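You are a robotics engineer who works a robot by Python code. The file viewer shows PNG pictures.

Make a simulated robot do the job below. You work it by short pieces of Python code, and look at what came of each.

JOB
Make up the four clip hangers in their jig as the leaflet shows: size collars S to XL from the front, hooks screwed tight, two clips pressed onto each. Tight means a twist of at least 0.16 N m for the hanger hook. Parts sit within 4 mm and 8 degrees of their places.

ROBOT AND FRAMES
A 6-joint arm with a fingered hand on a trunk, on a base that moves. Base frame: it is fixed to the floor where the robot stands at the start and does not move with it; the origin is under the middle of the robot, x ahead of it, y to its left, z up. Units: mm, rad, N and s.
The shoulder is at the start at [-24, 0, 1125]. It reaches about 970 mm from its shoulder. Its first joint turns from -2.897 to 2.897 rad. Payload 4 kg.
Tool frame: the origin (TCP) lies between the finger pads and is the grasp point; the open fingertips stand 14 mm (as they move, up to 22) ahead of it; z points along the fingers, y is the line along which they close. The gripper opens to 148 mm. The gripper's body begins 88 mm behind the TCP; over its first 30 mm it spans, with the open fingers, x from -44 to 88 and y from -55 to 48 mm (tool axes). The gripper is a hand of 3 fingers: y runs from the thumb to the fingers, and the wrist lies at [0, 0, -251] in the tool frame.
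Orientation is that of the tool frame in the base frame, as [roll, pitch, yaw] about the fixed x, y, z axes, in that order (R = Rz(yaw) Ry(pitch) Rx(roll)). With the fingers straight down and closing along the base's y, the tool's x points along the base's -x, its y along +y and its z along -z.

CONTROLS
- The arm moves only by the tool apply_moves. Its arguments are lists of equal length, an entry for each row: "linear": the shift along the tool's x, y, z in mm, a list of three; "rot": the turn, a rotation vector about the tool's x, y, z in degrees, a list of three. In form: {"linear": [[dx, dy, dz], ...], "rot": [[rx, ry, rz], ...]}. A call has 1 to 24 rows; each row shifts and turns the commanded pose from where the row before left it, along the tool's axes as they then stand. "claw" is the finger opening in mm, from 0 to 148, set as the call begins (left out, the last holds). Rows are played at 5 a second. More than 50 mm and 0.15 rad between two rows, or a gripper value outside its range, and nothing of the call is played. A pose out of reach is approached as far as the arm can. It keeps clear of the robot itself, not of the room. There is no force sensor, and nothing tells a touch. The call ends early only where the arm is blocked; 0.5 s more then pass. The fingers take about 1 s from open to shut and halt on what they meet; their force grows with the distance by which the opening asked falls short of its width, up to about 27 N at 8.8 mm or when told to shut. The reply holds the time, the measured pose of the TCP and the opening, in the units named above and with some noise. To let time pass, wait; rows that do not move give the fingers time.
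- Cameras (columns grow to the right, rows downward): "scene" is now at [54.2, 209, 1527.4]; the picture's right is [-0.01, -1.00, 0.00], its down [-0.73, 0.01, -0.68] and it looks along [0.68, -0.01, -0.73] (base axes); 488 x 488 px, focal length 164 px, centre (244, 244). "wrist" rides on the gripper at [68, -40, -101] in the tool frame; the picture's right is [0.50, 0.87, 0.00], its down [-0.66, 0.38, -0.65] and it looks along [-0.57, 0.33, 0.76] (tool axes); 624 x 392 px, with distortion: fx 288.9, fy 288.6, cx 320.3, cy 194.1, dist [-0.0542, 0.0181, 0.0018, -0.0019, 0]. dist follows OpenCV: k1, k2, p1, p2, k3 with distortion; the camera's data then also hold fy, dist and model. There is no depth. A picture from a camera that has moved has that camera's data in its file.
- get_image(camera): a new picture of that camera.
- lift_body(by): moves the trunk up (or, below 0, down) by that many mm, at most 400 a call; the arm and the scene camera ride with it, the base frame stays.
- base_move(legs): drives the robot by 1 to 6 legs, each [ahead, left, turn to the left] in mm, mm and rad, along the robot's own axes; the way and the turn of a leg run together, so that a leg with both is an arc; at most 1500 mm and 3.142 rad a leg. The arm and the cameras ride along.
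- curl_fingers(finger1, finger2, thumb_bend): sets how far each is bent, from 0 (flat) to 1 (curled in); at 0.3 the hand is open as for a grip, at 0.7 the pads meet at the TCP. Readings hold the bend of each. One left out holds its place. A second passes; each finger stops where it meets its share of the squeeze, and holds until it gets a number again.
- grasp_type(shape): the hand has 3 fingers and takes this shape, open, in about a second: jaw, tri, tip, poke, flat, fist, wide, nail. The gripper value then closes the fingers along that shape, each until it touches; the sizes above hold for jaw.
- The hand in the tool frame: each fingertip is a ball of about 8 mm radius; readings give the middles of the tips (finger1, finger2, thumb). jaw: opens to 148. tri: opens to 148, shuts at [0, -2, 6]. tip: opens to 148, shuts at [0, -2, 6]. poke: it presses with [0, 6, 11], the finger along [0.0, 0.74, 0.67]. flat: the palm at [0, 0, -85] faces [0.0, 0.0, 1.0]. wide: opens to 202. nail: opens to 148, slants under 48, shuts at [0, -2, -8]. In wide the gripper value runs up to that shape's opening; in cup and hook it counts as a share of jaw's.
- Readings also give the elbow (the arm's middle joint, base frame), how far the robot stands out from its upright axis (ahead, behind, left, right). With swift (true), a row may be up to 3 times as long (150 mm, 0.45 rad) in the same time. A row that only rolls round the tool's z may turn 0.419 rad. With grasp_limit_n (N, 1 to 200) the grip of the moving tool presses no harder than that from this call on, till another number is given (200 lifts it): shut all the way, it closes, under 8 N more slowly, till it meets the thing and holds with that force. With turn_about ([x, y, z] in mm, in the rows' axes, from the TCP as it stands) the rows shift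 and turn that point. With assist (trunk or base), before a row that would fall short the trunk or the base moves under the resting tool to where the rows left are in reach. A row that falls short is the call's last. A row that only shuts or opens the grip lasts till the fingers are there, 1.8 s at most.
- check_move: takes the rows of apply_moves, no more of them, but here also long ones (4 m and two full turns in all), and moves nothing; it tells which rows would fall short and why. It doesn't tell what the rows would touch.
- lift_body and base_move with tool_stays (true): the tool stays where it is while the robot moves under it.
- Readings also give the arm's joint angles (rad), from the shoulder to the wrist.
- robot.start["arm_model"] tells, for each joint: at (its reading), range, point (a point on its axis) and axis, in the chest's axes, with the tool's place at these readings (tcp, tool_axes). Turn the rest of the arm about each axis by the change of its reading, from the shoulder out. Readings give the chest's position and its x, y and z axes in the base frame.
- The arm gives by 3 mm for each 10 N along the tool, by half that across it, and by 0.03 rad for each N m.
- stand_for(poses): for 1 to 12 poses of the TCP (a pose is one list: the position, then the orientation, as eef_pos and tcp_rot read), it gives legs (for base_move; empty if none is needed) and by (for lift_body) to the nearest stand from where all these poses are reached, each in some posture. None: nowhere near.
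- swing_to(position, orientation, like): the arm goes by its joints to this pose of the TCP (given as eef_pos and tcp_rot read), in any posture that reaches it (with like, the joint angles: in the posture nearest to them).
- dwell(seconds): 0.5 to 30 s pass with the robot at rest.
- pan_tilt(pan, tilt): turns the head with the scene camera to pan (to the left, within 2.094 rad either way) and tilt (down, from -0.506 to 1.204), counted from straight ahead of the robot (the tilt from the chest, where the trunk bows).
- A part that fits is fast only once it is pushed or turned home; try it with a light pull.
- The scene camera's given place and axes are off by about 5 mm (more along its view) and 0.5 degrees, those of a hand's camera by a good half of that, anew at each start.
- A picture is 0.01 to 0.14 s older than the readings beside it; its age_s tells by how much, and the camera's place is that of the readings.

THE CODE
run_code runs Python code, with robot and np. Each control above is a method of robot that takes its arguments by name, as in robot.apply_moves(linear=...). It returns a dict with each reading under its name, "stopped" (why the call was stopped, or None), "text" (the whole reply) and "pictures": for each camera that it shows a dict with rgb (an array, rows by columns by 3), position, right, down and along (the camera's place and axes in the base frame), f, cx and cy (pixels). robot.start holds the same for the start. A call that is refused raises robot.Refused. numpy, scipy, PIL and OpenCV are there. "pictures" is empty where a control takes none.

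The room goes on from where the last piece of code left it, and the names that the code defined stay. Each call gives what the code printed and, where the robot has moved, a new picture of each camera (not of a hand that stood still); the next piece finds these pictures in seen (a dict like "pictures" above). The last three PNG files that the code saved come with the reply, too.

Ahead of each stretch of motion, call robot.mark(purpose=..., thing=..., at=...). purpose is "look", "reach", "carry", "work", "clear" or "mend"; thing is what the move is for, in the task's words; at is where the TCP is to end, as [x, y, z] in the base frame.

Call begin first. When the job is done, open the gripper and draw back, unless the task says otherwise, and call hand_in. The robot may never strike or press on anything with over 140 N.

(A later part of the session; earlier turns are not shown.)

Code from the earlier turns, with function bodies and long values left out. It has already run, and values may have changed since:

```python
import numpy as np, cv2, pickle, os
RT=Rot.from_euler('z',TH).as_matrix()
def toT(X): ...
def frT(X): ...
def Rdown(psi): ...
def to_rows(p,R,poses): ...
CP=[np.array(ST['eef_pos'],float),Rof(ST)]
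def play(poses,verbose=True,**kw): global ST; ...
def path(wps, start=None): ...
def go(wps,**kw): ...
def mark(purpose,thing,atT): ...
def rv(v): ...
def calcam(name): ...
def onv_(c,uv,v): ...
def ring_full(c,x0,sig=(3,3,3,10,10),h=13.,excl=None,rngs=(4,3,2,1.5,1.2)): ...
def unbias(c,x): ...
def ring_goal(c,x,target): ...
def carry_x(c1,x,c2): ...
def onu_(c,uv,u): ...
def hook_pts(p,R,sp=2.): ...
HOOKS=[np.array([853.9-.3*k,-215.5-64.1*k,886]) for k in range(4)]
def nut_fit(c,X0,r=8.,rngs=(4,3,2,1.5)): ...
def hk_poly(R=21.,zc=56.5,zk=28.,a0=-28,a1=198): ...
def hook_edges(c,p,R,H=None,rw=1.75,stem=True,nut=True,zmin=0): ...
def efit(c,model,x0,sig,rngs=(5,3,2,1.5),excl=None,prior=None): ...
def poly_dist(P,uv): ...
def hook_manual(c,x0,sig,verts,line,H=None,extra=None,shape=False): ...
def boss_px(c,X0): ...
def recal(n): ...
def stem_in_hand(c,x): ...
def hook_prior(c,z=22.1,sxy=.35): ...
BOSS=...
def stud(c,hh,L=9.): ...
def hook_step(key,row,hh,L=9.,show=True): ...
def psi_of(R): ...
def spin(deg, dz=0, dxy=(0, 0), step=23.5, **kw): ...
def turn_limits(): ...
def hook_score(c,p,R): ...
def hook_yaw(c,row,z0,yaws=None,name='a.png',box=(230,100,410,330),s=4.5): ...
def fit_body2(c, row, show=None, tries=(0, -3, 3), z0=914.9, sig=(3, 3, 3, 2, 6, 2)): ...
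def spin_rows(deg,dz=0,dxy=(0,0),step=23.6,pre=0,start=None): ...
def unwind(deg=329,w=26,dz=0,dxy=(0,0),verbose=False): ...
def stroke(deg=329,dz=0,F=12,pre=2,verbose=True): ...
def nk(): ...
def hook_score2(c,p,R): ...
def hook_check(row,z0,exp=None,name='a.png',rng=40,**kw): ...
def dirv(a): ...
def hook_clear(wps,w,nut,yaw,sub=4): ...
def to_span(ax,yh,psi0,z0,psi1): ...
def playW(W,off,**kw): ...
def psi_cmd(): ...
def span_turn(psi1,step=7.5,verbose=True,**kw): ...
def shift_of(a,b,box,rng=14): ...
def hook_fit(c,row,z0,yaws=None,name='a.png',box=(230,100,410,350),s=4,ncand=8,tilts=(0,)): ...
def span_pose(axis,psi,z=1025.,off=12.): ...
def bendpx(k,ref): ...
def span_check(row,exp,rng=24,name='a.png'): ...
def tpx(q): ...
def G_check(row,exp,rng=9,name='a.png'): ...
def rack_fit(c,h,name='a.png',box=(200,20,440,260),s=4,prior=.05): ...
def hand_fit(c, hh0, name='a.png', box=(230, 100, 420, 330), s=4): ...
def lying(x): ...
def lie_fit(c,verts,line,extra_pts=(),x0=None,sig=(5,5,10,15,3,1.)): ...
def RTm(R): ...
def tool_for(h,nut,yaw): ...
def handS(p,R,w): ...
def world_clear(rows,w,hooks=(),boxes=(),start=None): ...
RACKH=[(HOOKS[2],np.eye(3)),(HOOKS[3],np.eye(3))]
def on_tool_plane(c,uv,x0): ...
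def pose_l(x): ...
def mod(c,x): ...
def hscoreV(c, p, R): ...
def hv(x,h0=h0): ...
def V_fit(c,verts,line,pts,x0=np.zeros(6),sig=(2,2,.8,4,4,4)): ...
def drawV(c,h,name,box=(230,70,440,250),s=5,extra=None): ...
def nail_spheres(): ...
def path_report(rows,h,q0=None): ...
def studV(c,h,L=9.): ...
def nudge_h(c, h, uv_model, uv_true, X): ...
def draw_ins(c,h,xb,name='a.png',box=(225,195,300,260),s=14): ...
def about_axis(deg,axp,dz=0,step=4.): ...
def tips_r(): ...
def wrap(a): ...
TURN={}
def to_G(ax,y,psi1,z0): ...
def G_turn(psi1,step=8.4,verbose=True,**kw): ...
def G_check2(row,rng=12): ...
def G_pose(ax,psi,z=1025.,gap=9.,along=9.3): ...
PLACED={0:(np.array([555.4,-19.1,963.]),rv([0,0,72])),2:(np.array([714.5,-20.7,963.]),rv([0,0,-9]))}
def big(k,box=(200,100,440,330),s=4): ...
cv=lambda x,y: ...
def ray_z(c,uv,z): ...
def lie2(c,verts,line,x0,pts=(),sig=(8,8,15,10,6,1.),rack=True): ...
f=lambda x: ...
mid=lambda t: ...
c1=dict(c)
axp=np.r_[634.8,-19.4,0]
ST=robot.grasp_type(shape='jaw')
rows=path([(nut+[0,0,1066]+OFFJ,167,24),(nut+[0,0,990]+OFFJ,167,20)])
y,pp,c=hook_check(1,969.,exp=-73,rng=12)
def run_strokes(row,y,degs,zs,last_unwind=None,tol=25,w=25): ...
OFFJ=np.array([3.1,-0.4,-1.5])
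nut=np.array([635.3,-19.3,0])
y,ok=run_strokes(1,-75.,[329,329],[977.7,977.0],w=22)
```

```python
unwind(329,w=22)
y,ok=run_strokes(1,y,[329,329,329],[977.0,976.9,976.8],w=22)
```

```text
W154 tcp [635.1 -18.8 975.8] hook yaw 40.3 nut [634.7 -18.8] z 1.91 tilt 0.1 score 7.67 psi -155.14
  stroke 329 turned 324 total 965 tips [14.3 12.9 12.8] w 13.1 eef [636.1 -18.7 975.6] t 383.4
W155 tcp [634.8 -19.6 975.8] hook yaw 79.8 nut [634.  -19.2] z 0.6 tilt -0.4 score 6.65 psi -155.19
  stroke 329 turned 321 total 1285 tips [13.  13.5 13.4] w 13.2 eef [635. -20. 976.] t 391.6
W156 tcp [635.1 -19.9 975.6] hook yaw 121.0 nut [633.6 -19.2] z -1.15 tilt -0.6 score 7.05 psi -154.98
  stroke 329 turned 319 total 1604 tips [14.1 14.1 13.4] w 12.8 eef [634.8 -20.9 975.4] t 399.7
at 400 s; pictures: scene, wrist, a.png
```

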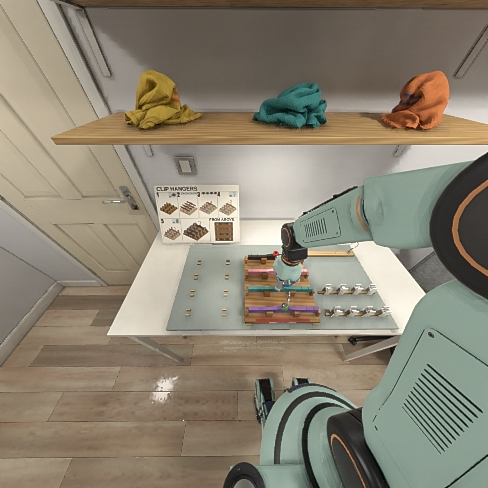

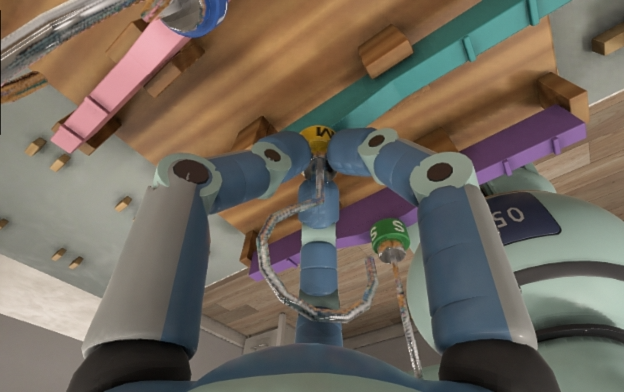

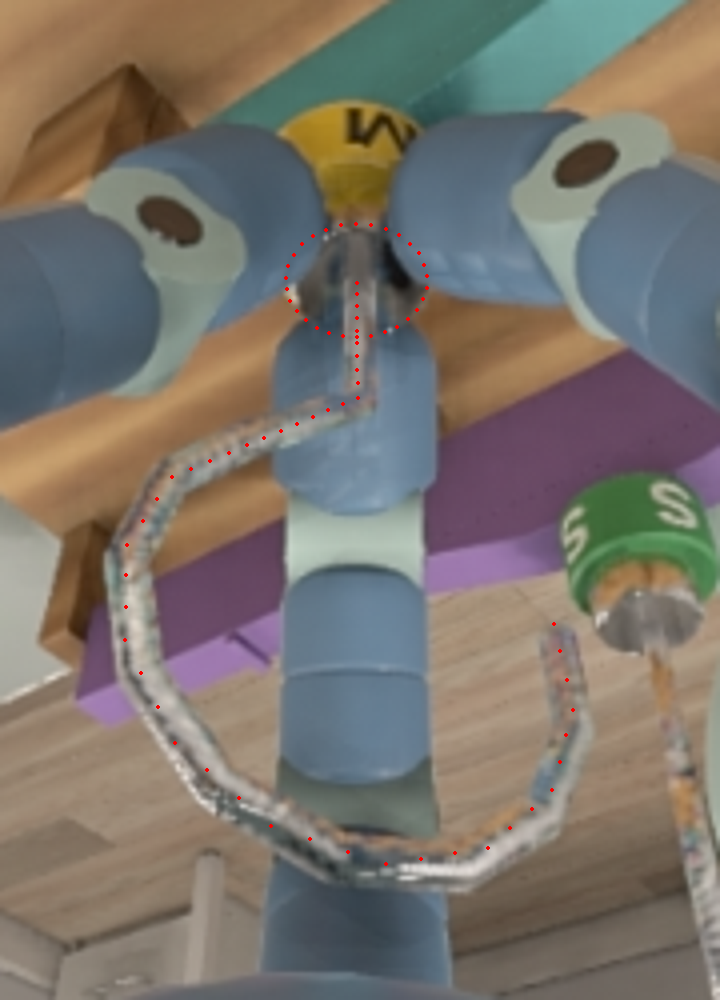

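```python
ax=np.array([634.8,-19.4]); OFFG=np.array([2.8,0,-1.2]); psi1=y-90+2
def to_G(ax,y,psi1,z0,w=52):
    Wp=[(np.r_[ax,z0],psi1),(G_pose(ax,psi1,1001,13,6),psi1),(G_pose(ax,psi1,1025,13),psi1),(G_pose(ax,psi1,gap=9.5),psi1)]
    print('clearance',hook_clear(Wp,w,[*ax,963.5],y,10)); return Wp
Wp=to_G(ax,y,psi1,976.3)
rows=path([(q,a,6) for q,a in Wp[1:]],start=(frT(Wp[0][0]),Rdown(psi1)))
print([world_clear(rows,52,[PLACED[i]])[0] for i in (0,2)])
for w in (36,44):
    print(w,[(a,[float(world_clear([(frT(G_pose(ax,a)),Rdown(a))],w,[PLACED[i]])[0]) for i in (0,2)]) for a in range(30,-115,-15)])
```

```text
clearance [np.float64(11.0), np.float64(3.7), np.float64(0.4)]
[np.float64(16.8), np.float64(8.2)]
36 [(30, [30.5, 18.0]), (15, [23.2, 28.5]), (0, [18.3, 41.5]), (-15, [17.4, 33.3]), (-30, [20.8, 26.9]), (-45, [27.3, 23.9]), (-60, [34.5, 25.3]), (-75, [30.5, 30.7]), (-90, [18.2, 39.5]), (-105, [5.4, 49.5])]
44 [(30, [28.2, 15.1]), (15, [19.8, 26.9]), (0, [14.1, 41.0]), (-15, [13.6, 31.5]), (-30, [18.6, 24.4]), (-45, [26.7, 20.7]), (-60, [34.4, 21.9]), (-75, [30.4, 27.4]), (-90, [17.5, 36.8]), (-105, [4.1, 47.5])]
at 400 s; pictures: none, as the robot has not moved
```

```python
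mark('reach','loop of the hook of the M hanger',G_pose(ax,psi1))
unwind(psi1-psi_cmd(),w=22)
go([(Wp[1][0]+OFFG,psi1,9),(Wp[2][0]+OFFG,psi1,12),(Wp[3][0]+OFFG,psi1,4)],claw=52,grasp_limit_n=24)
y,pp,c=G_check(1,y,9)
```

```text
t=404.4 cmd [ 650.6  -22.3 1023.8] [32.98, 0.0, 0.0] | eef [ 647.2  -22.  1024.6] [32.92, -0.08, -0.05]
   w 52.8 tips [[28.7, 16.1, 5.8], [-28.6, 17.3, 4.8], [0.2, -33.3, 6.1]] q [-0.164, 0.093, 0.0, 2.094, -0.028, 0.826, -0.394] stopped None
hook yaw 117.1 nut [635.2 -20.4] z -0.87 tilt 1.0 score 9.71 psi 33.06
   W157 lag of hand 0.08 tcp [ 647.9  -21.8 1024.1] tips in hook frame [[23.6, -22.9, 56.3], [-33.3, -30.0, 57.9], [-9.9, 23.3, 55.7]] bend [0.56, 0.56, 0.56]
at 404 s; pictures: scene, wrist, a.png
```

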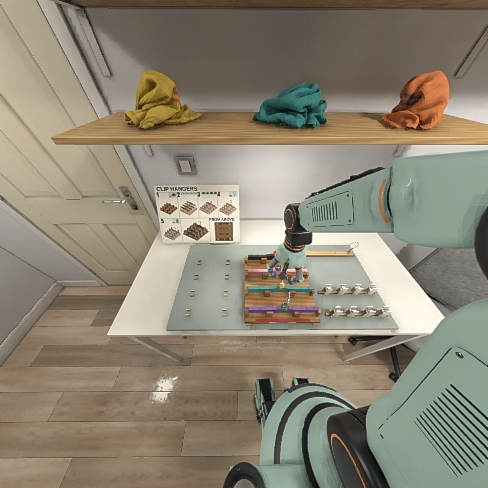

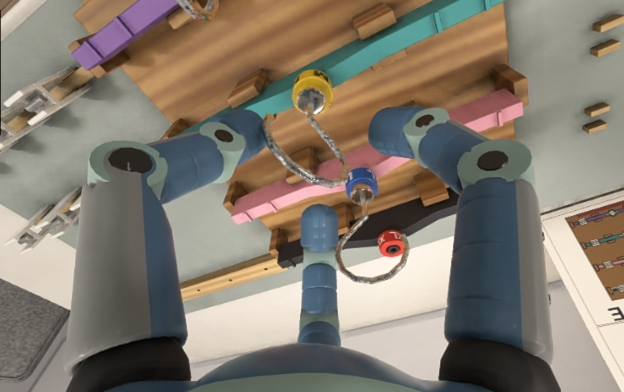

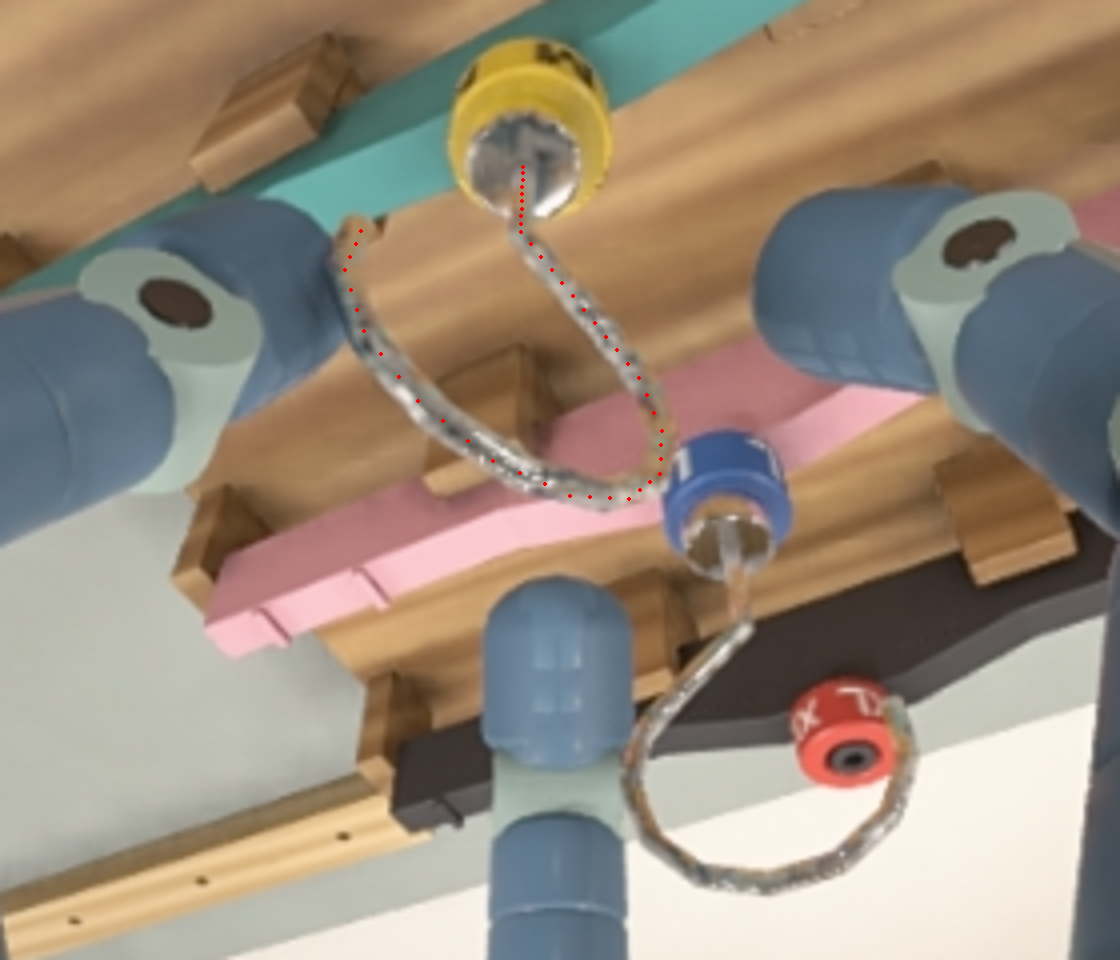

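```python
mark('work','screw the hook tight on the M hanger',G_pose(ax,-102))
ST=robot.curl_fingers(finger1=0.65,finger2=0.61,thumb_bend=0.58); print(ST['fingertips'])
G_turn(-60); y,pp,c=G_check(1,28,12); print('wind-up',round(wrap(y-90-psi_of(RT@c['tR'])),1),'tcp-wanted',np.round(c['tp']-G_pose(ax,psi_cmd()),1))
```

```text
[[16.2, 8.6, 5.7], [-22.2, 11.9, 5.2], [0.1, -32.0, 6.1]]
t=408.2 cmd [ 634.5  -32.  1023.8] [-60.0, 0.0, 0.0] | eef [ 629.6  -30.2 1023.9] [-60.3, 0.18, 0.14]
   w 29.0 tips [[16.6, 8.7, 7.5], [-22.2, 11.9, 5.2], [0.7, -31.7, 4.8]] q [-0.143, 0.049, 0.0, 2.157, -0.024, 0.801, 1.211] stopped None
hook yaw 29.3 nut [634.8 -20.8] z -0.11 tilt -0.4 score 9.89 psi -60.24
   W158 lag of hand -0.24 tcp [ 630.9  -32.4 1024.1] tips in hook frame [[7.9, -16.9, 53.6], [-30.8, -20.5, 56.1], [-8.3, 23.3, 56.6]] bend [0.64, 0.61, 0.56]
wind-up -0.5 tcp-wanted [-0.8 -0.4 -0.9]
at 408 s; pictures: scene, wrist, a.png
```

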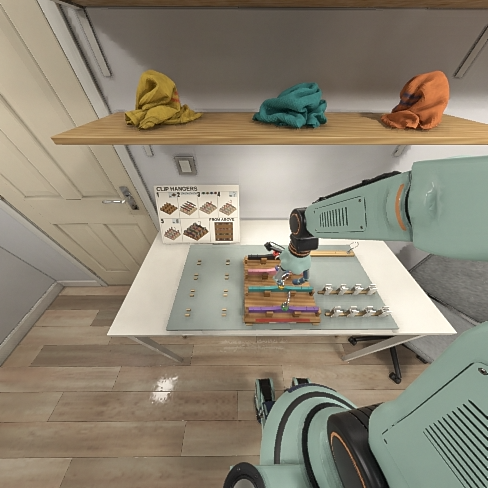

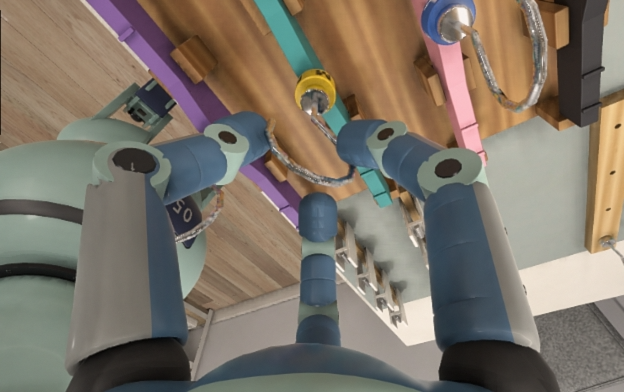

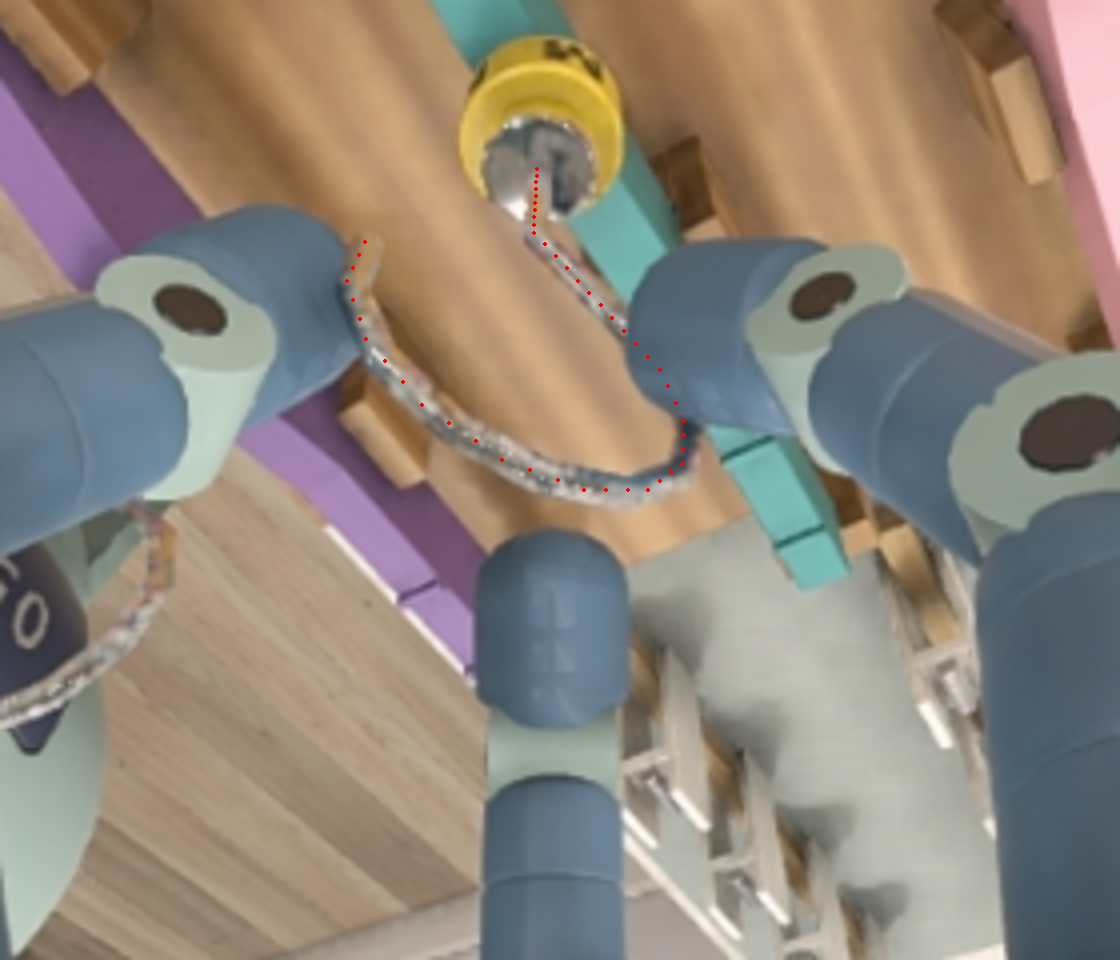

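```python
def G_pose(ax,psi,z=1025.,gap=9.,along=10.8): return np.r_[ax[0],ax[1],z]-gap*dirv(psi+90)+along*dirv(psi)
def GC(row,exp,rng=12):
    y,pp,c=G_check(row,exp,rng); print('wind-up',round(wrap(y-90-psi_of(RT@c['tR'])),1),'tcp-wanted',np.round(c['tp']-G_pose(ax,psi_cmd()),1)); return y,pp,c
G_turn(-94,step=5.7); y,pp,c=GC(1,0)
```

```text
t=409.9 cmd [ 627.9  -29.5 1023.8] [-94.0, 0.0, 0.0] | eef [ 624.8  -29.5 1024. ] [-94.34, -0.16, 0.1]
   w 30.9 tips [[19.2, 10.4, 8.0], [-22.2, 11.9, 5.2], [0.3, -32.4, 4.8]] q [-0.15, 0.04, 0.0, 2.166, -0.024, 0.806, 1.813] stopped None
hook yaw 18.5 nut [631.1 -19.9] z 0.28 tilt -3.0 score 8.67 psi -94.36
   W159 lag of hand -0.36 tcp [ 625.7  -30.4 1024.4] tips in hook frame [[7.8, -26.1, 52.2], [-30.7, -11.4, 57.4], [7.2, 20.6, 56.5]] bend [0.62, 0.61, 0.57]
wind-up 22.9 tcp-wanted [ 0.6 -0.9 -0.6]
at 410 s; pictures: scene, wrist, a.png
```

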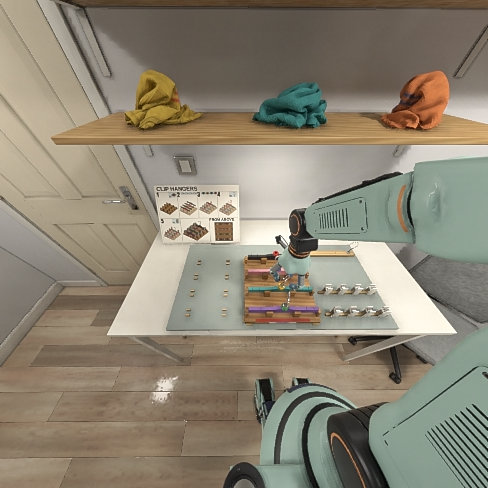

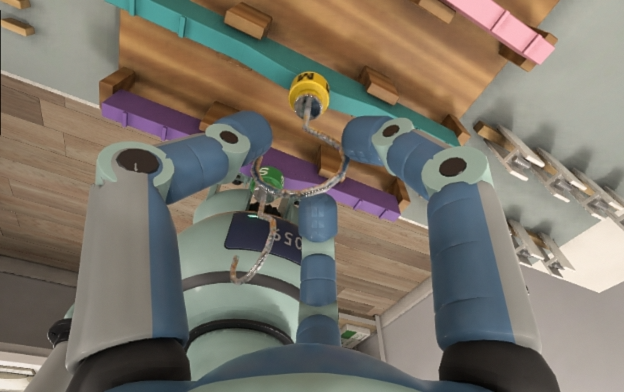

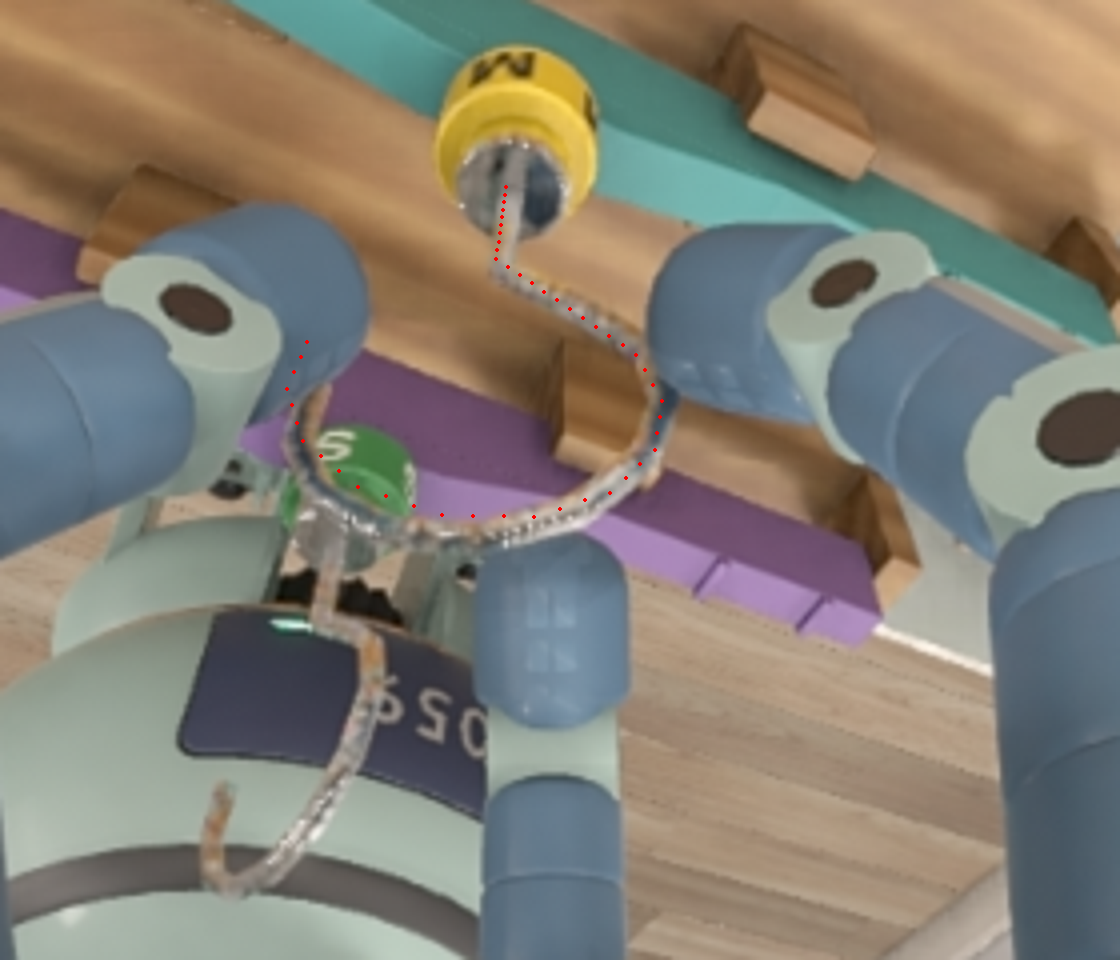

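```python
y,pp=hook_fit(c,1,963.,np.arange(16,36,3),name='a.png',box=(220,60,400,240),s=5,tilts=(-3,-4.5,-6))
def G_pose(ax,psi,z=1025.,gap=9.,along=9.3): return np.r_[ax[0],ax[1],z]-gap*dirv(psi+90)+along*dirv(psi)
p0=toT(CP[0]); psi1=y-90+3
Wp=[(p0-OFFG,-94),(G_pose(ax,psi1,gap=11.5,along=10),psi1)]
for w in (70,76): print(w,hook_clear(Wp,w,[*ax,963.],y,12),[world_clear(path([(Wp[1][0],psi1,3)],start=(frT(Wp[0][0]),Rdown(-94)))+[(frT(Wp[0][0]),Rdown(-94))],w,[PLACED[i]])[0] for i in (0,2)])
```

```text
hook yaw 28.6 nut [631.3 -20.7] z 0.11 tilt -5.6 score 9.65 psi -94.36
70 [np.float64(2.9)] [np.float64(14.6), np.float64(14.1)]
76 [np.float64(5.8)] [np.float64(14.8), np.float64(12.8)]
at 410 s; pictures: a.png
```

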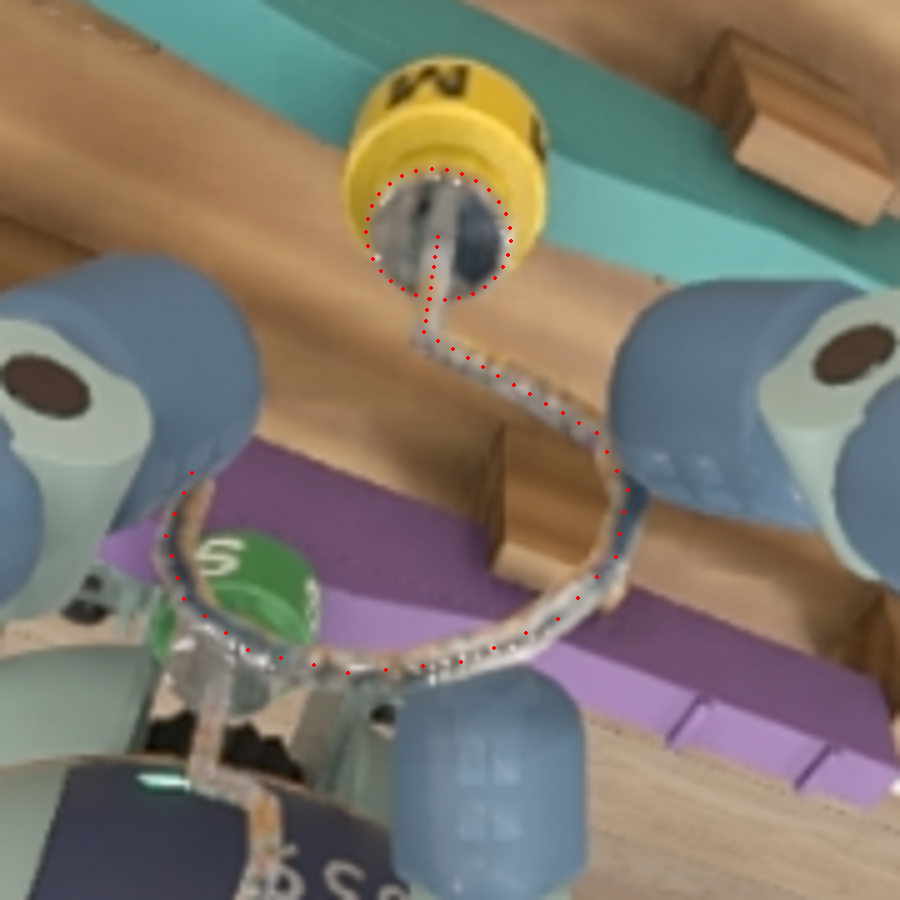

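```python
mark('mend','take the M hook again inside its loop',G_pose(ax,psi1))
go([(p0,CP[1],10,2),(G_pose(ax,psi1,gap=12.5,along=9.6)+OFFG,psi1,10)],claw=76,grasp_limit_n=24)
y,pp,c=G_check(1,28,9)
```

```text
t=412.1 cmd [ 632.   -34.1 1023.8] [-58.38, 0.0, 0.0] | eef [ 630.4  -33.5 1024.5] [-58.53, -0.27, 0.01]
   w 75.1 tips [[40.6, 23.5, 5.6], [-38.7, 23.0, 5.8], [-0.5, -46.1, 6.0]] q [-0.138, 0.051, 0.0, 2.155, -0.024, 0.808, 1.176] stopped None
hook yaw 30.6 nut [635.3 -21.1] z -0.05 tilt 0.0 score 10.01 psi -58.41
   W160 lag of hand -0.03 tcp [ 629.9  -34.4 1023.7] tips in hook frame [[29.5, -31.4, 54.9], [-49.8, -32.3, 55.1], [-12.8, 37.5, 54.9]] bend [0.49, 0.5, 0.5]
at 412 s; pictures: scene, wrist, a.png
```

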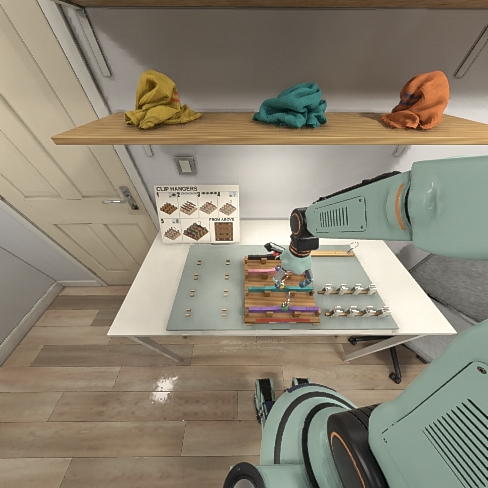

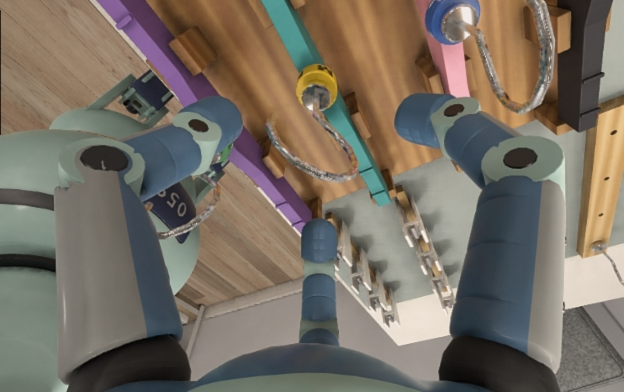

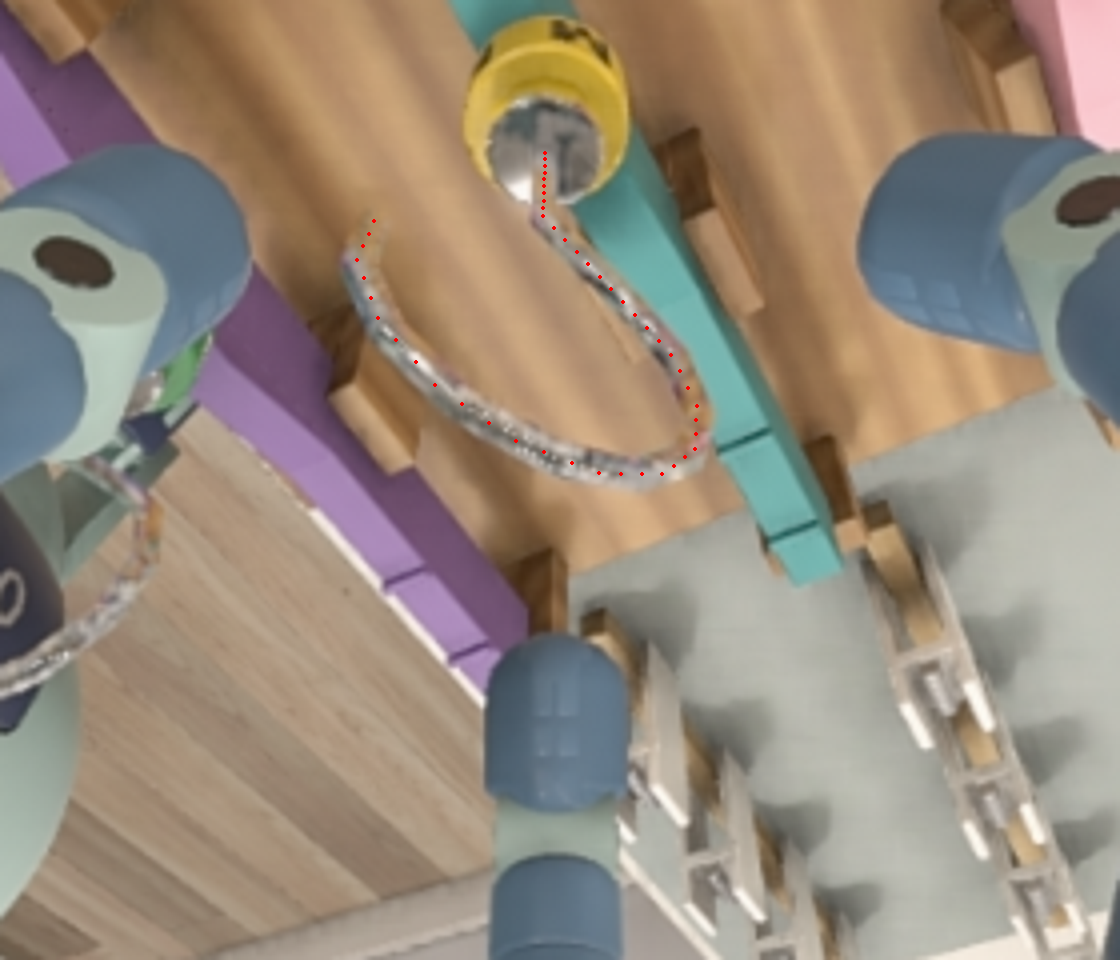

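```python
ax=np.array([635.2,-21.0]); OFFG=np.array([2.8,0.2,-0.4]); psi1=-57.5
q=toT(CP[0])
go([(G_pose(ax,psi1,gap=12.5)+OFFG,psi1,10,3),(G_pose(ax,psi1,gap=9.3)+OFFG,psi1,10,2)],claw=41)
mark('work','screw the hook tight on the M hanger',G_pose(ax,-102))
ST=robot.curl_fingers(finger1=0.65); print(ST['fingertips'])
y,pp,c=GC(1,28)
```

```text
t=413.6 cmd [ 635.2  -33.6 1024.6] [-57.5, 0.0, 0.0] | eef [ 632.   -35.9 1026. ] [-57.67, -0.29, -0.08]
   w 40.7 tips [[24.9, 15.2, 6.6], [-25.6, 14.3, 5.8], [0.4, -27.7, 6.2]] q [-0.136, 0.052, 0.0, 2.147, -0.024, 0.815, 1.157] stopped None
[[13.9, 8.1, 4.8], [-25.6, 14.3, 5.8], [-0.7, -29.2, 5.8]]
hook yaw 26.5 nut [633.5 -20.9] z -0.03 tilt -1.9 score 9.18 psi -57.26
   W161 lag of hand 0.24 tcp [ 631.9  -35.  1025.1] tips in hook frame [[8.7, -19.3, 56.7], [-29.9, -29.7, 56.9], [-9.9, 16.2, 57.0]] bend [0.66, 0.59, 0.59]
wind-up -6.2 tcp-wanted [-0.7 -1.3  0.1]
at 415 s; pictures: scene, wrist, a.png
```

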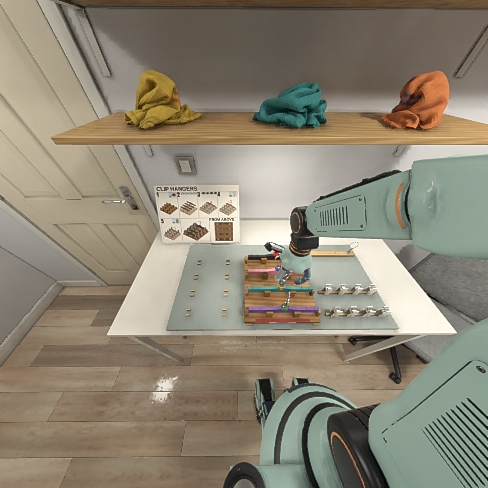

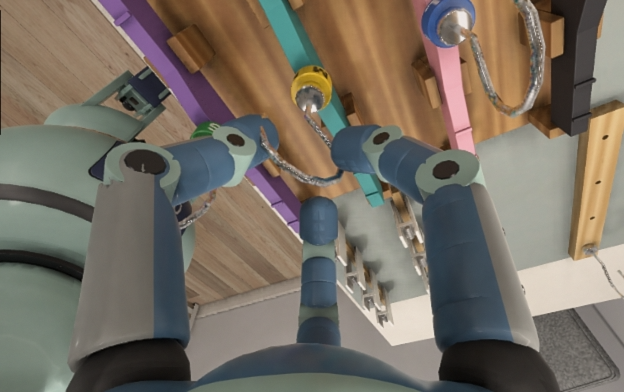

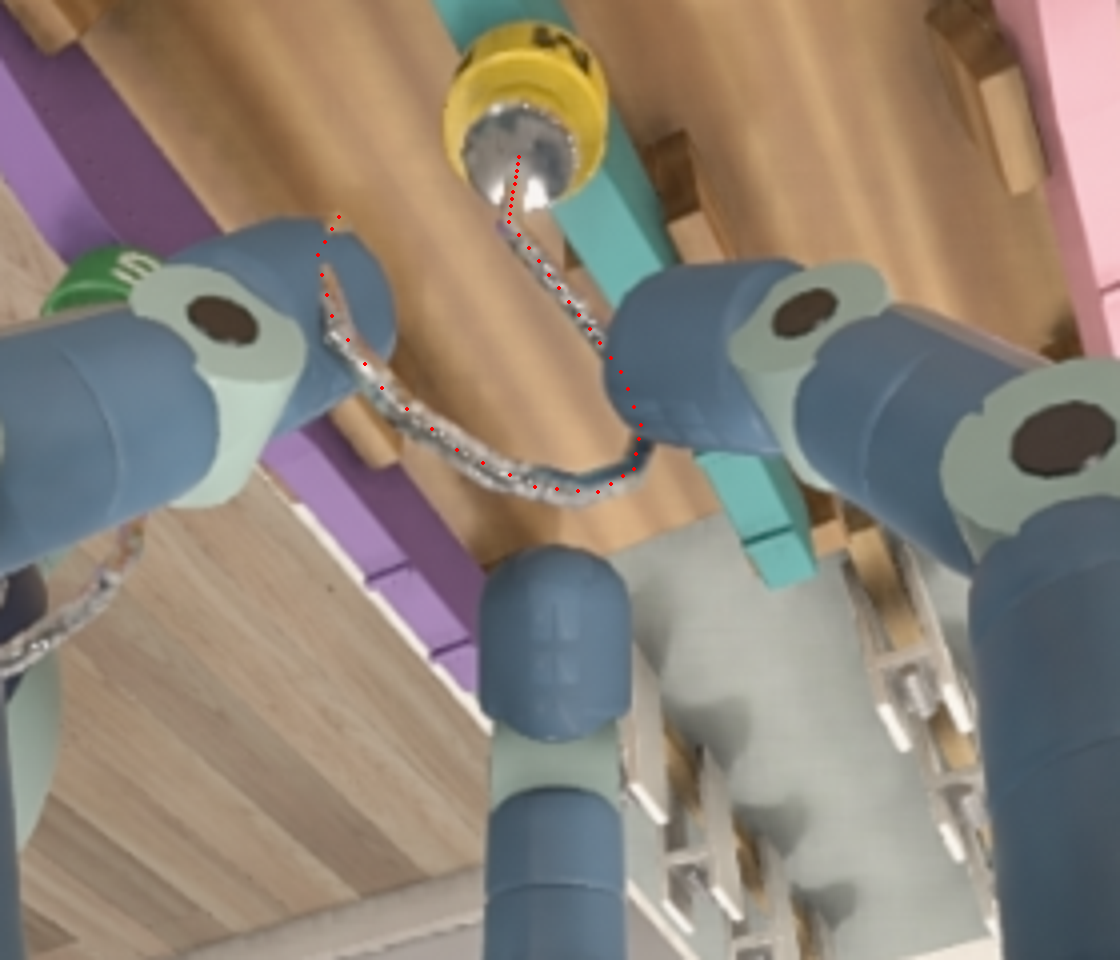

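```python
OFFG=np.array([3.0,1.2,-0.6])
G_turn(-84,step=5.5); y,pp,c=GC(1,8)
```

```text
t=416.3 cmd [ 630.2  -30.  1024.4] [-84.0, 0.0, 0.0] | eef [ 627.6  -31.3 1026.1] [-83.85, 0.1, 0.16]
   w 25.9 tips [[18.9, 9.0, 8.7], [-25.6, 14.3, 5.8], [0.0, -27.8, 5.3]] q [-0.147, 0.04, 0.0, 2.162, -0.021, 0.806, 1.625] stopped None
hook yaw 11.4 nut [635.9 -20.3] z 0.37 tilt 0.8 score 9.77 psi -83.78
   W162 lag of hand 0.22 tcp [ 627.2  -30.6 1025.9] tips in hook frame [[6.7, -18.9, 53.9], [-38.2, -20.1, 56.2], [-8.8, 19.5, 57.2]] bend [0.62, 0.59, 0.59]
wind-up 5.2 tcp-wanted [-0.   0.6  0.9]
at 416 s; pictures: scene, wrist, a.png
```

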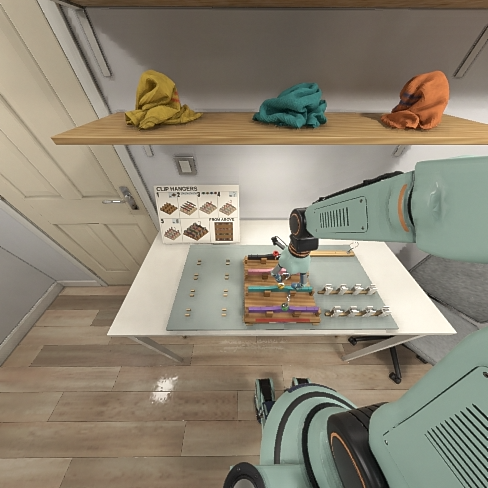

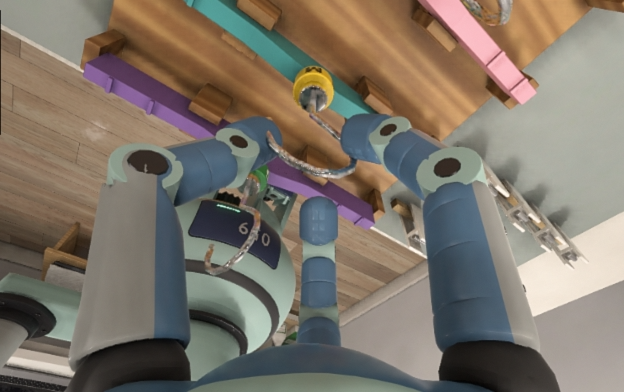

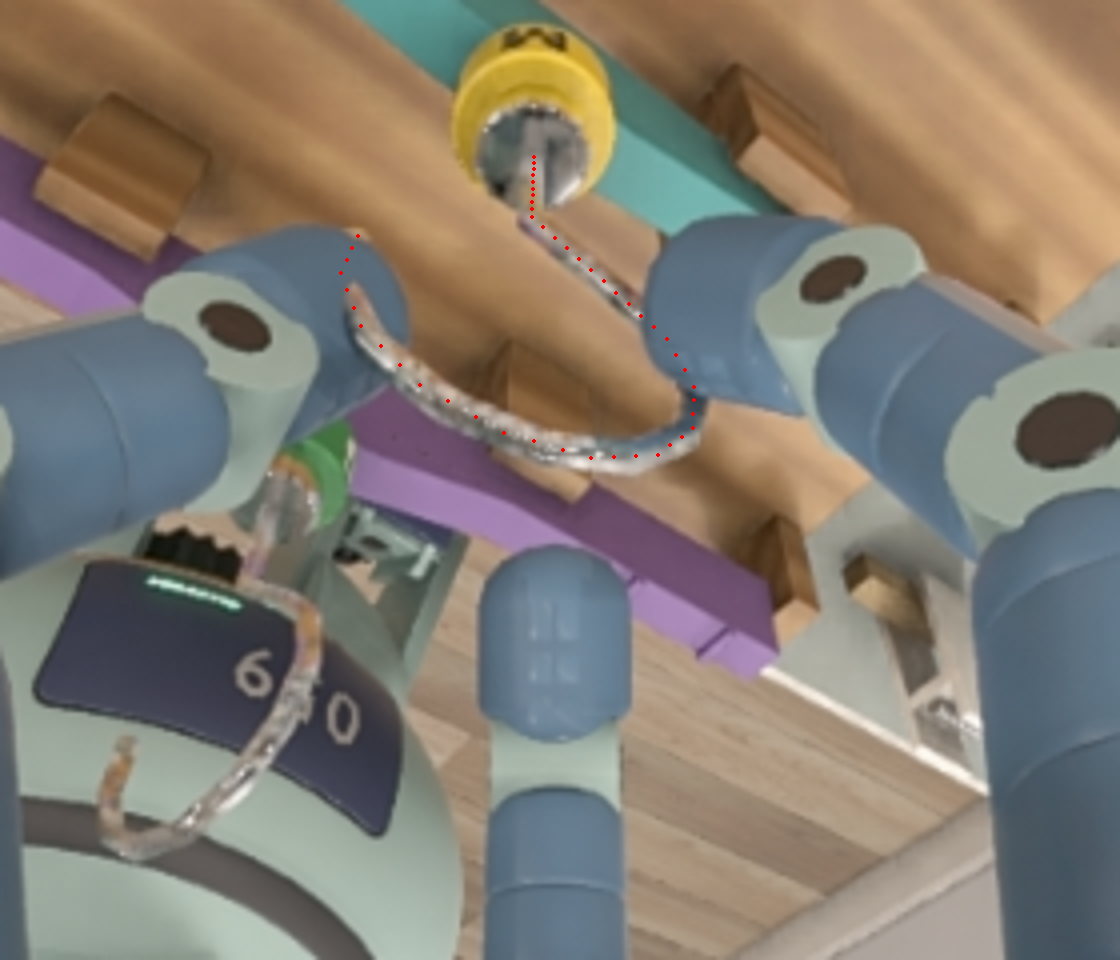

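```python
G_turn(-102,step=4.6); y,pp,c=GC(1,-4)
```

```text
t=417.6 cmd [ 627.5  -27.  1024.4] [-102.0, 0.0, 0.0] | eef [ 624.4  -26.7 1025.1] [-101.61, -0.0, 0.27]
   w 26.1 tips [[20.9, 7.8, 6.2], [-25.6, 14.3, 5.8], [-0.3, -27.0, 5.5]] q [-0.157, 0.037, 0.0, 2.169, -0.023, 0.805, 1.946] stopped None
hook yaw -2.6 nut [636.2 -20.4] z -0.72 tilt 0.8 score 9.46 psi -101.53
   W163 lag of hand 0.47 tcp [ 624.9  -27.2 1025. ] tips in hook frame [[7.6, -18.3, 56.5], [-39.3, -17.5, 56.4], [-7.9, 19.4, 57.2]] bend [0.62, 0.59, 0.59]
wind-up 8.9 tcp-wanted [ 0.4  1.  -0. ]
at 418 s; pictures: scene, wrist, a.png
```

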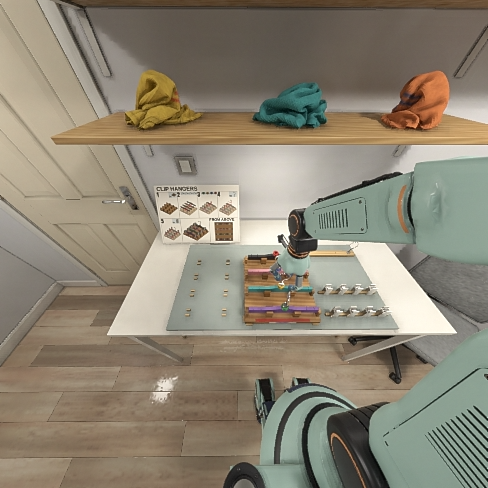

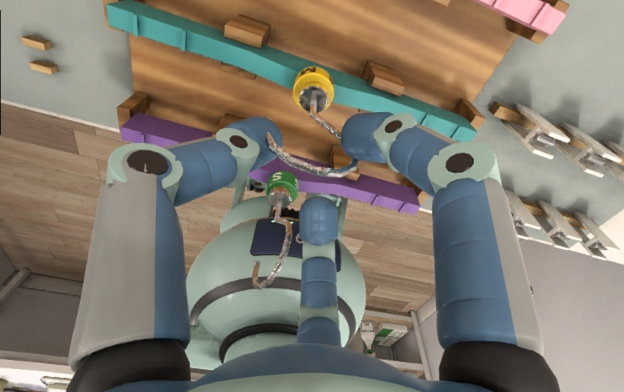

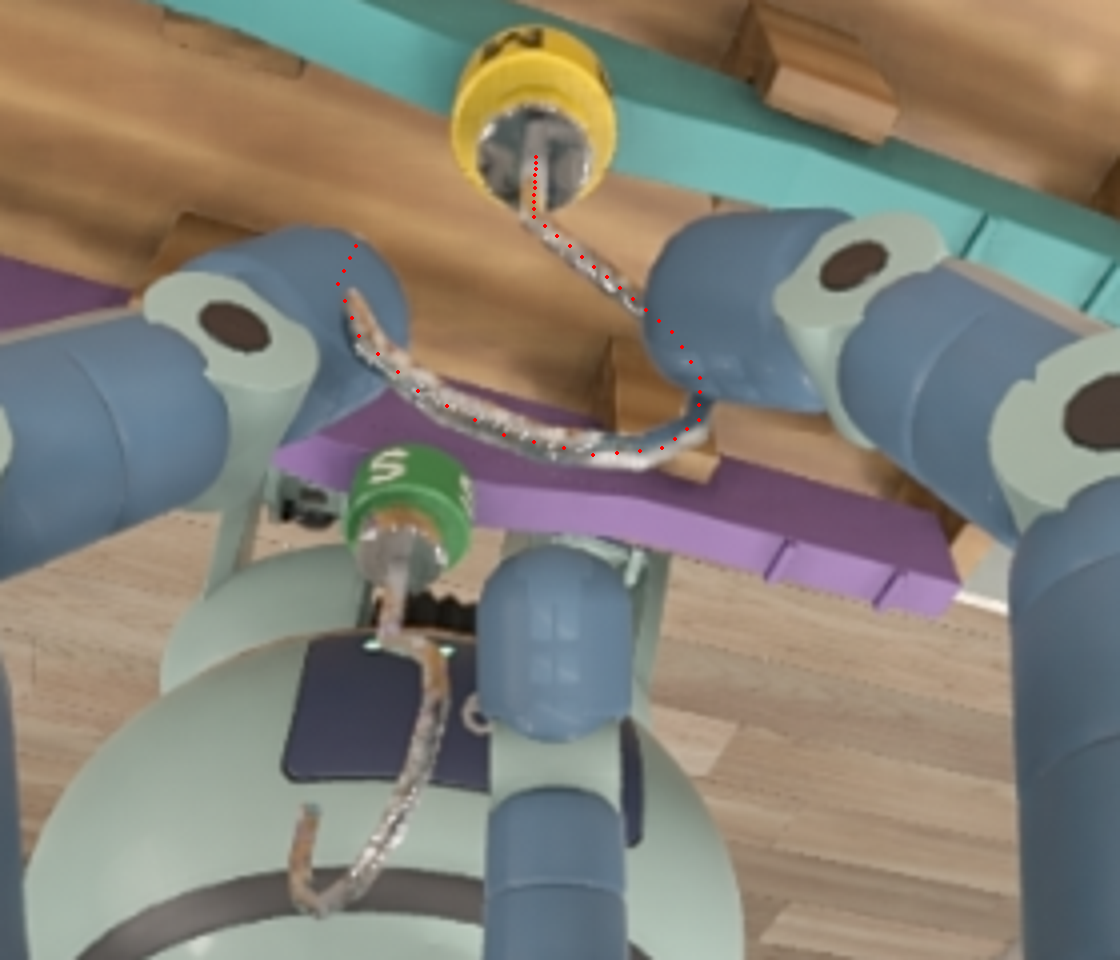

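```python
ST=robot.curl_fingers(finger1=0.76); print(ST['tcp_rot'],ST['fingertips'])
y,pp,c=GC(1,-5)
```

```text
[-3.135, 0.001, 0.092] [[14.9, 3.3, 4.8], [-25.6, 14.3, 5.8], [-0.7, -27.0, 5.4]]
hook yaw -6.9 nut [635.8 -20.6] z -0.95 tilt 0.1 score 8.63 psi -101.67
   W164 lag of hand 0.33 tcp [ 624.6  -27.  1025.1] tips in hook frame [[4.1, -12.2, 58.2], [-37.2, -19.9, 57.2], [-8.9, 19.2, 57.8]] bend [0.67, 0.59, 0.59]
wind-up 4.7 tcp-wanted [0.1 1.2 0.1]
at 419 s; pictures: scene, wrist, a.png
```

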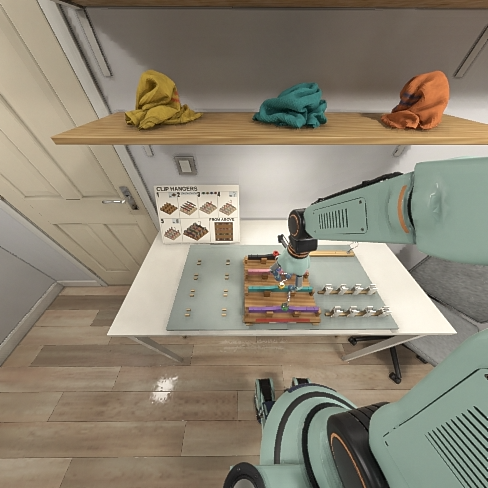

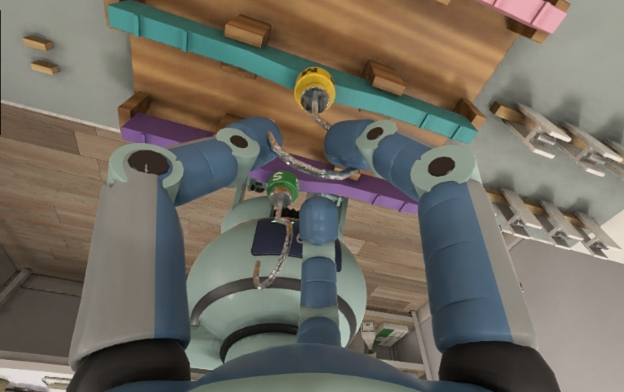

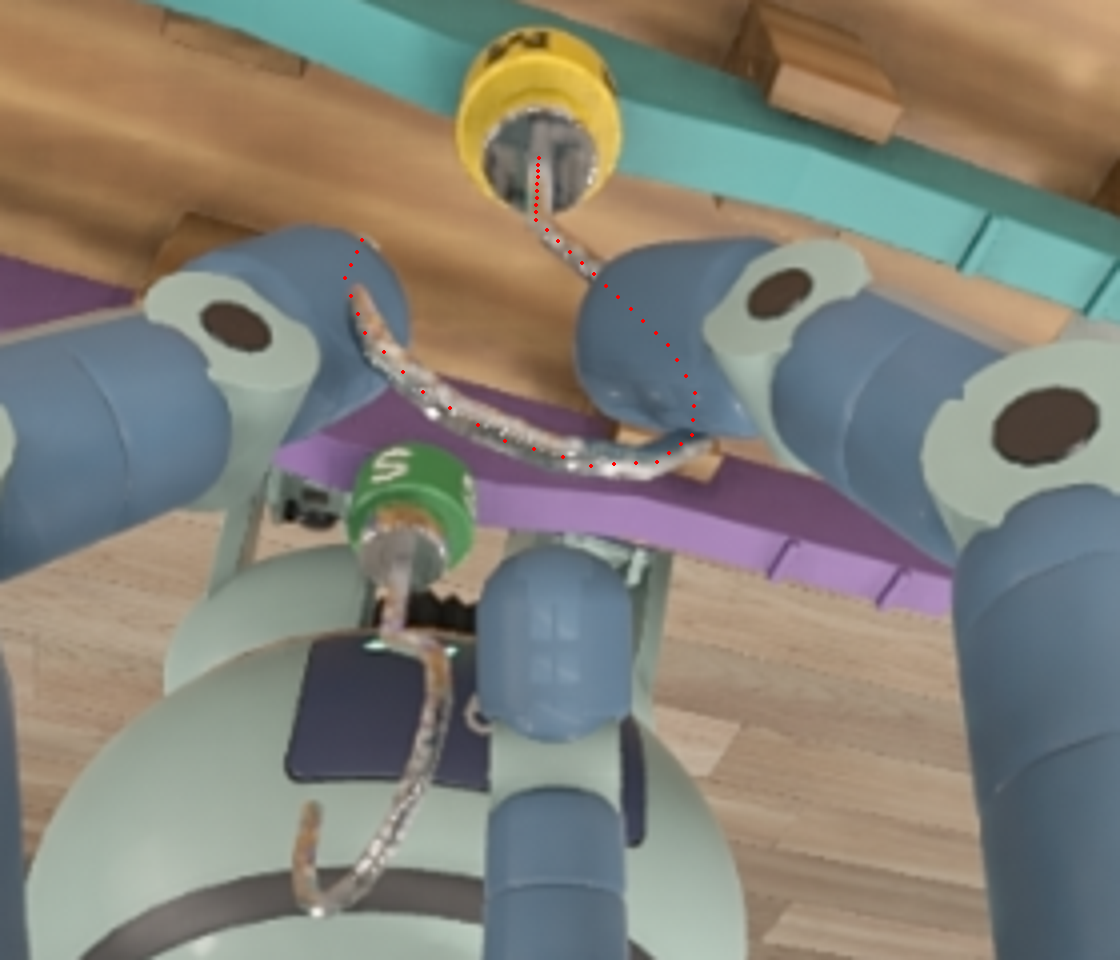

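```python
PLACED[1]=(np.array([635.5,-20.7,963.]),rv([0,0,-5]))
p0=toT(CP[0]); h=HOOKS[3]; hov=np.r_[h[0]+6+3.6,h[1],991.4]
p1=G_pose(ax,-94,gap=11)+OFFG
w1=[(p0,CP[1],10,2),(p1+[0,0,2],-94,10,1),(p1+[0,0,42],-88,20,2)]
a=p1+[0,0,42]; b=np.array([765,-240,1060.])
w2=[(a+(b-a)*.5+[-12,0,3],-35,45),(b,25,45),(hov+[-14,30,38],90,45),(hov,120,45)]
rows=path(w1+w2); rr=[(p-frT(OFFG),R) for p,R in rows]; print(len(rows),[world_clear(rr[2:],44,[q])[0] for q in list(PLACED.values())+[RACKH[1]]])
L,A=to_rows(CP[0],CP[1],[rows[i] for i in range(4,len(rows),3)]+[rows[-1],(frT(np.r_[h[0]+3.6,h[1],897]),Rdown(120))]); print(robot.check_move(linear=L,rot=A)['text'][:300])
mark('clear','M hook',a); go(w1,claw=44,grasp_limit_n=12,verbose=False)
mark('reach','last hook in the rack',np.r_[h[:2],900]); go(w2)
k=nk(); c=calcam(k); hp,hy=rack_fit(c,h)
```

```text
33 [np.float64(14.5), np.float64(41.9), np.float64(1.0), np.float64(22.0)]
every row is in reach
fingertips at the last pose, as now bent (base frame): [[922.0, -151.0, 892.0], [941.0, -115.0, 891.0], [954.0, -161.0, 891.0]]
t=425.9 cmd [ 848.6 -377.8 1029.4] [90.0, 0.0, 0.0] | eef [ 844.4 -378.  1031. ] [89.88, 0.06, 0.43]
   w 42.0 tips [[26.2, 14.6, 6.3], [-26.6, 14.7, 6.7], [-0.2, -28.0, 6.3]] q [0.482, 0.778, 0.0, 0.927, 0.068, 1.319, -2.063] stopped None
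t=427.1 cmd [ 862.6 -407.8  991.4] [120.0, 0.0, 0.0] | eef [ 856.6 -407.8  992.1] [119.9, 0.13, 0.12]
   w 42.0 tips [[26.2, 14.6, 6.3], [-26.6, 14.7, 6.7], [-0.2, -28.0, 6.3]] q [0.511, 0.916, 0.0, 0.771, 0.07, 1.339, -2.615] stopped None
rack hook [ 852.1 -408.1  885.9] yaw 0.6 score 7.62 hook-tcp [  -4.7    0.8 -106.4] tcp [ 856.8 -408.9  992.3]
at 427 s; pictures: scene, wrist, a.png
```

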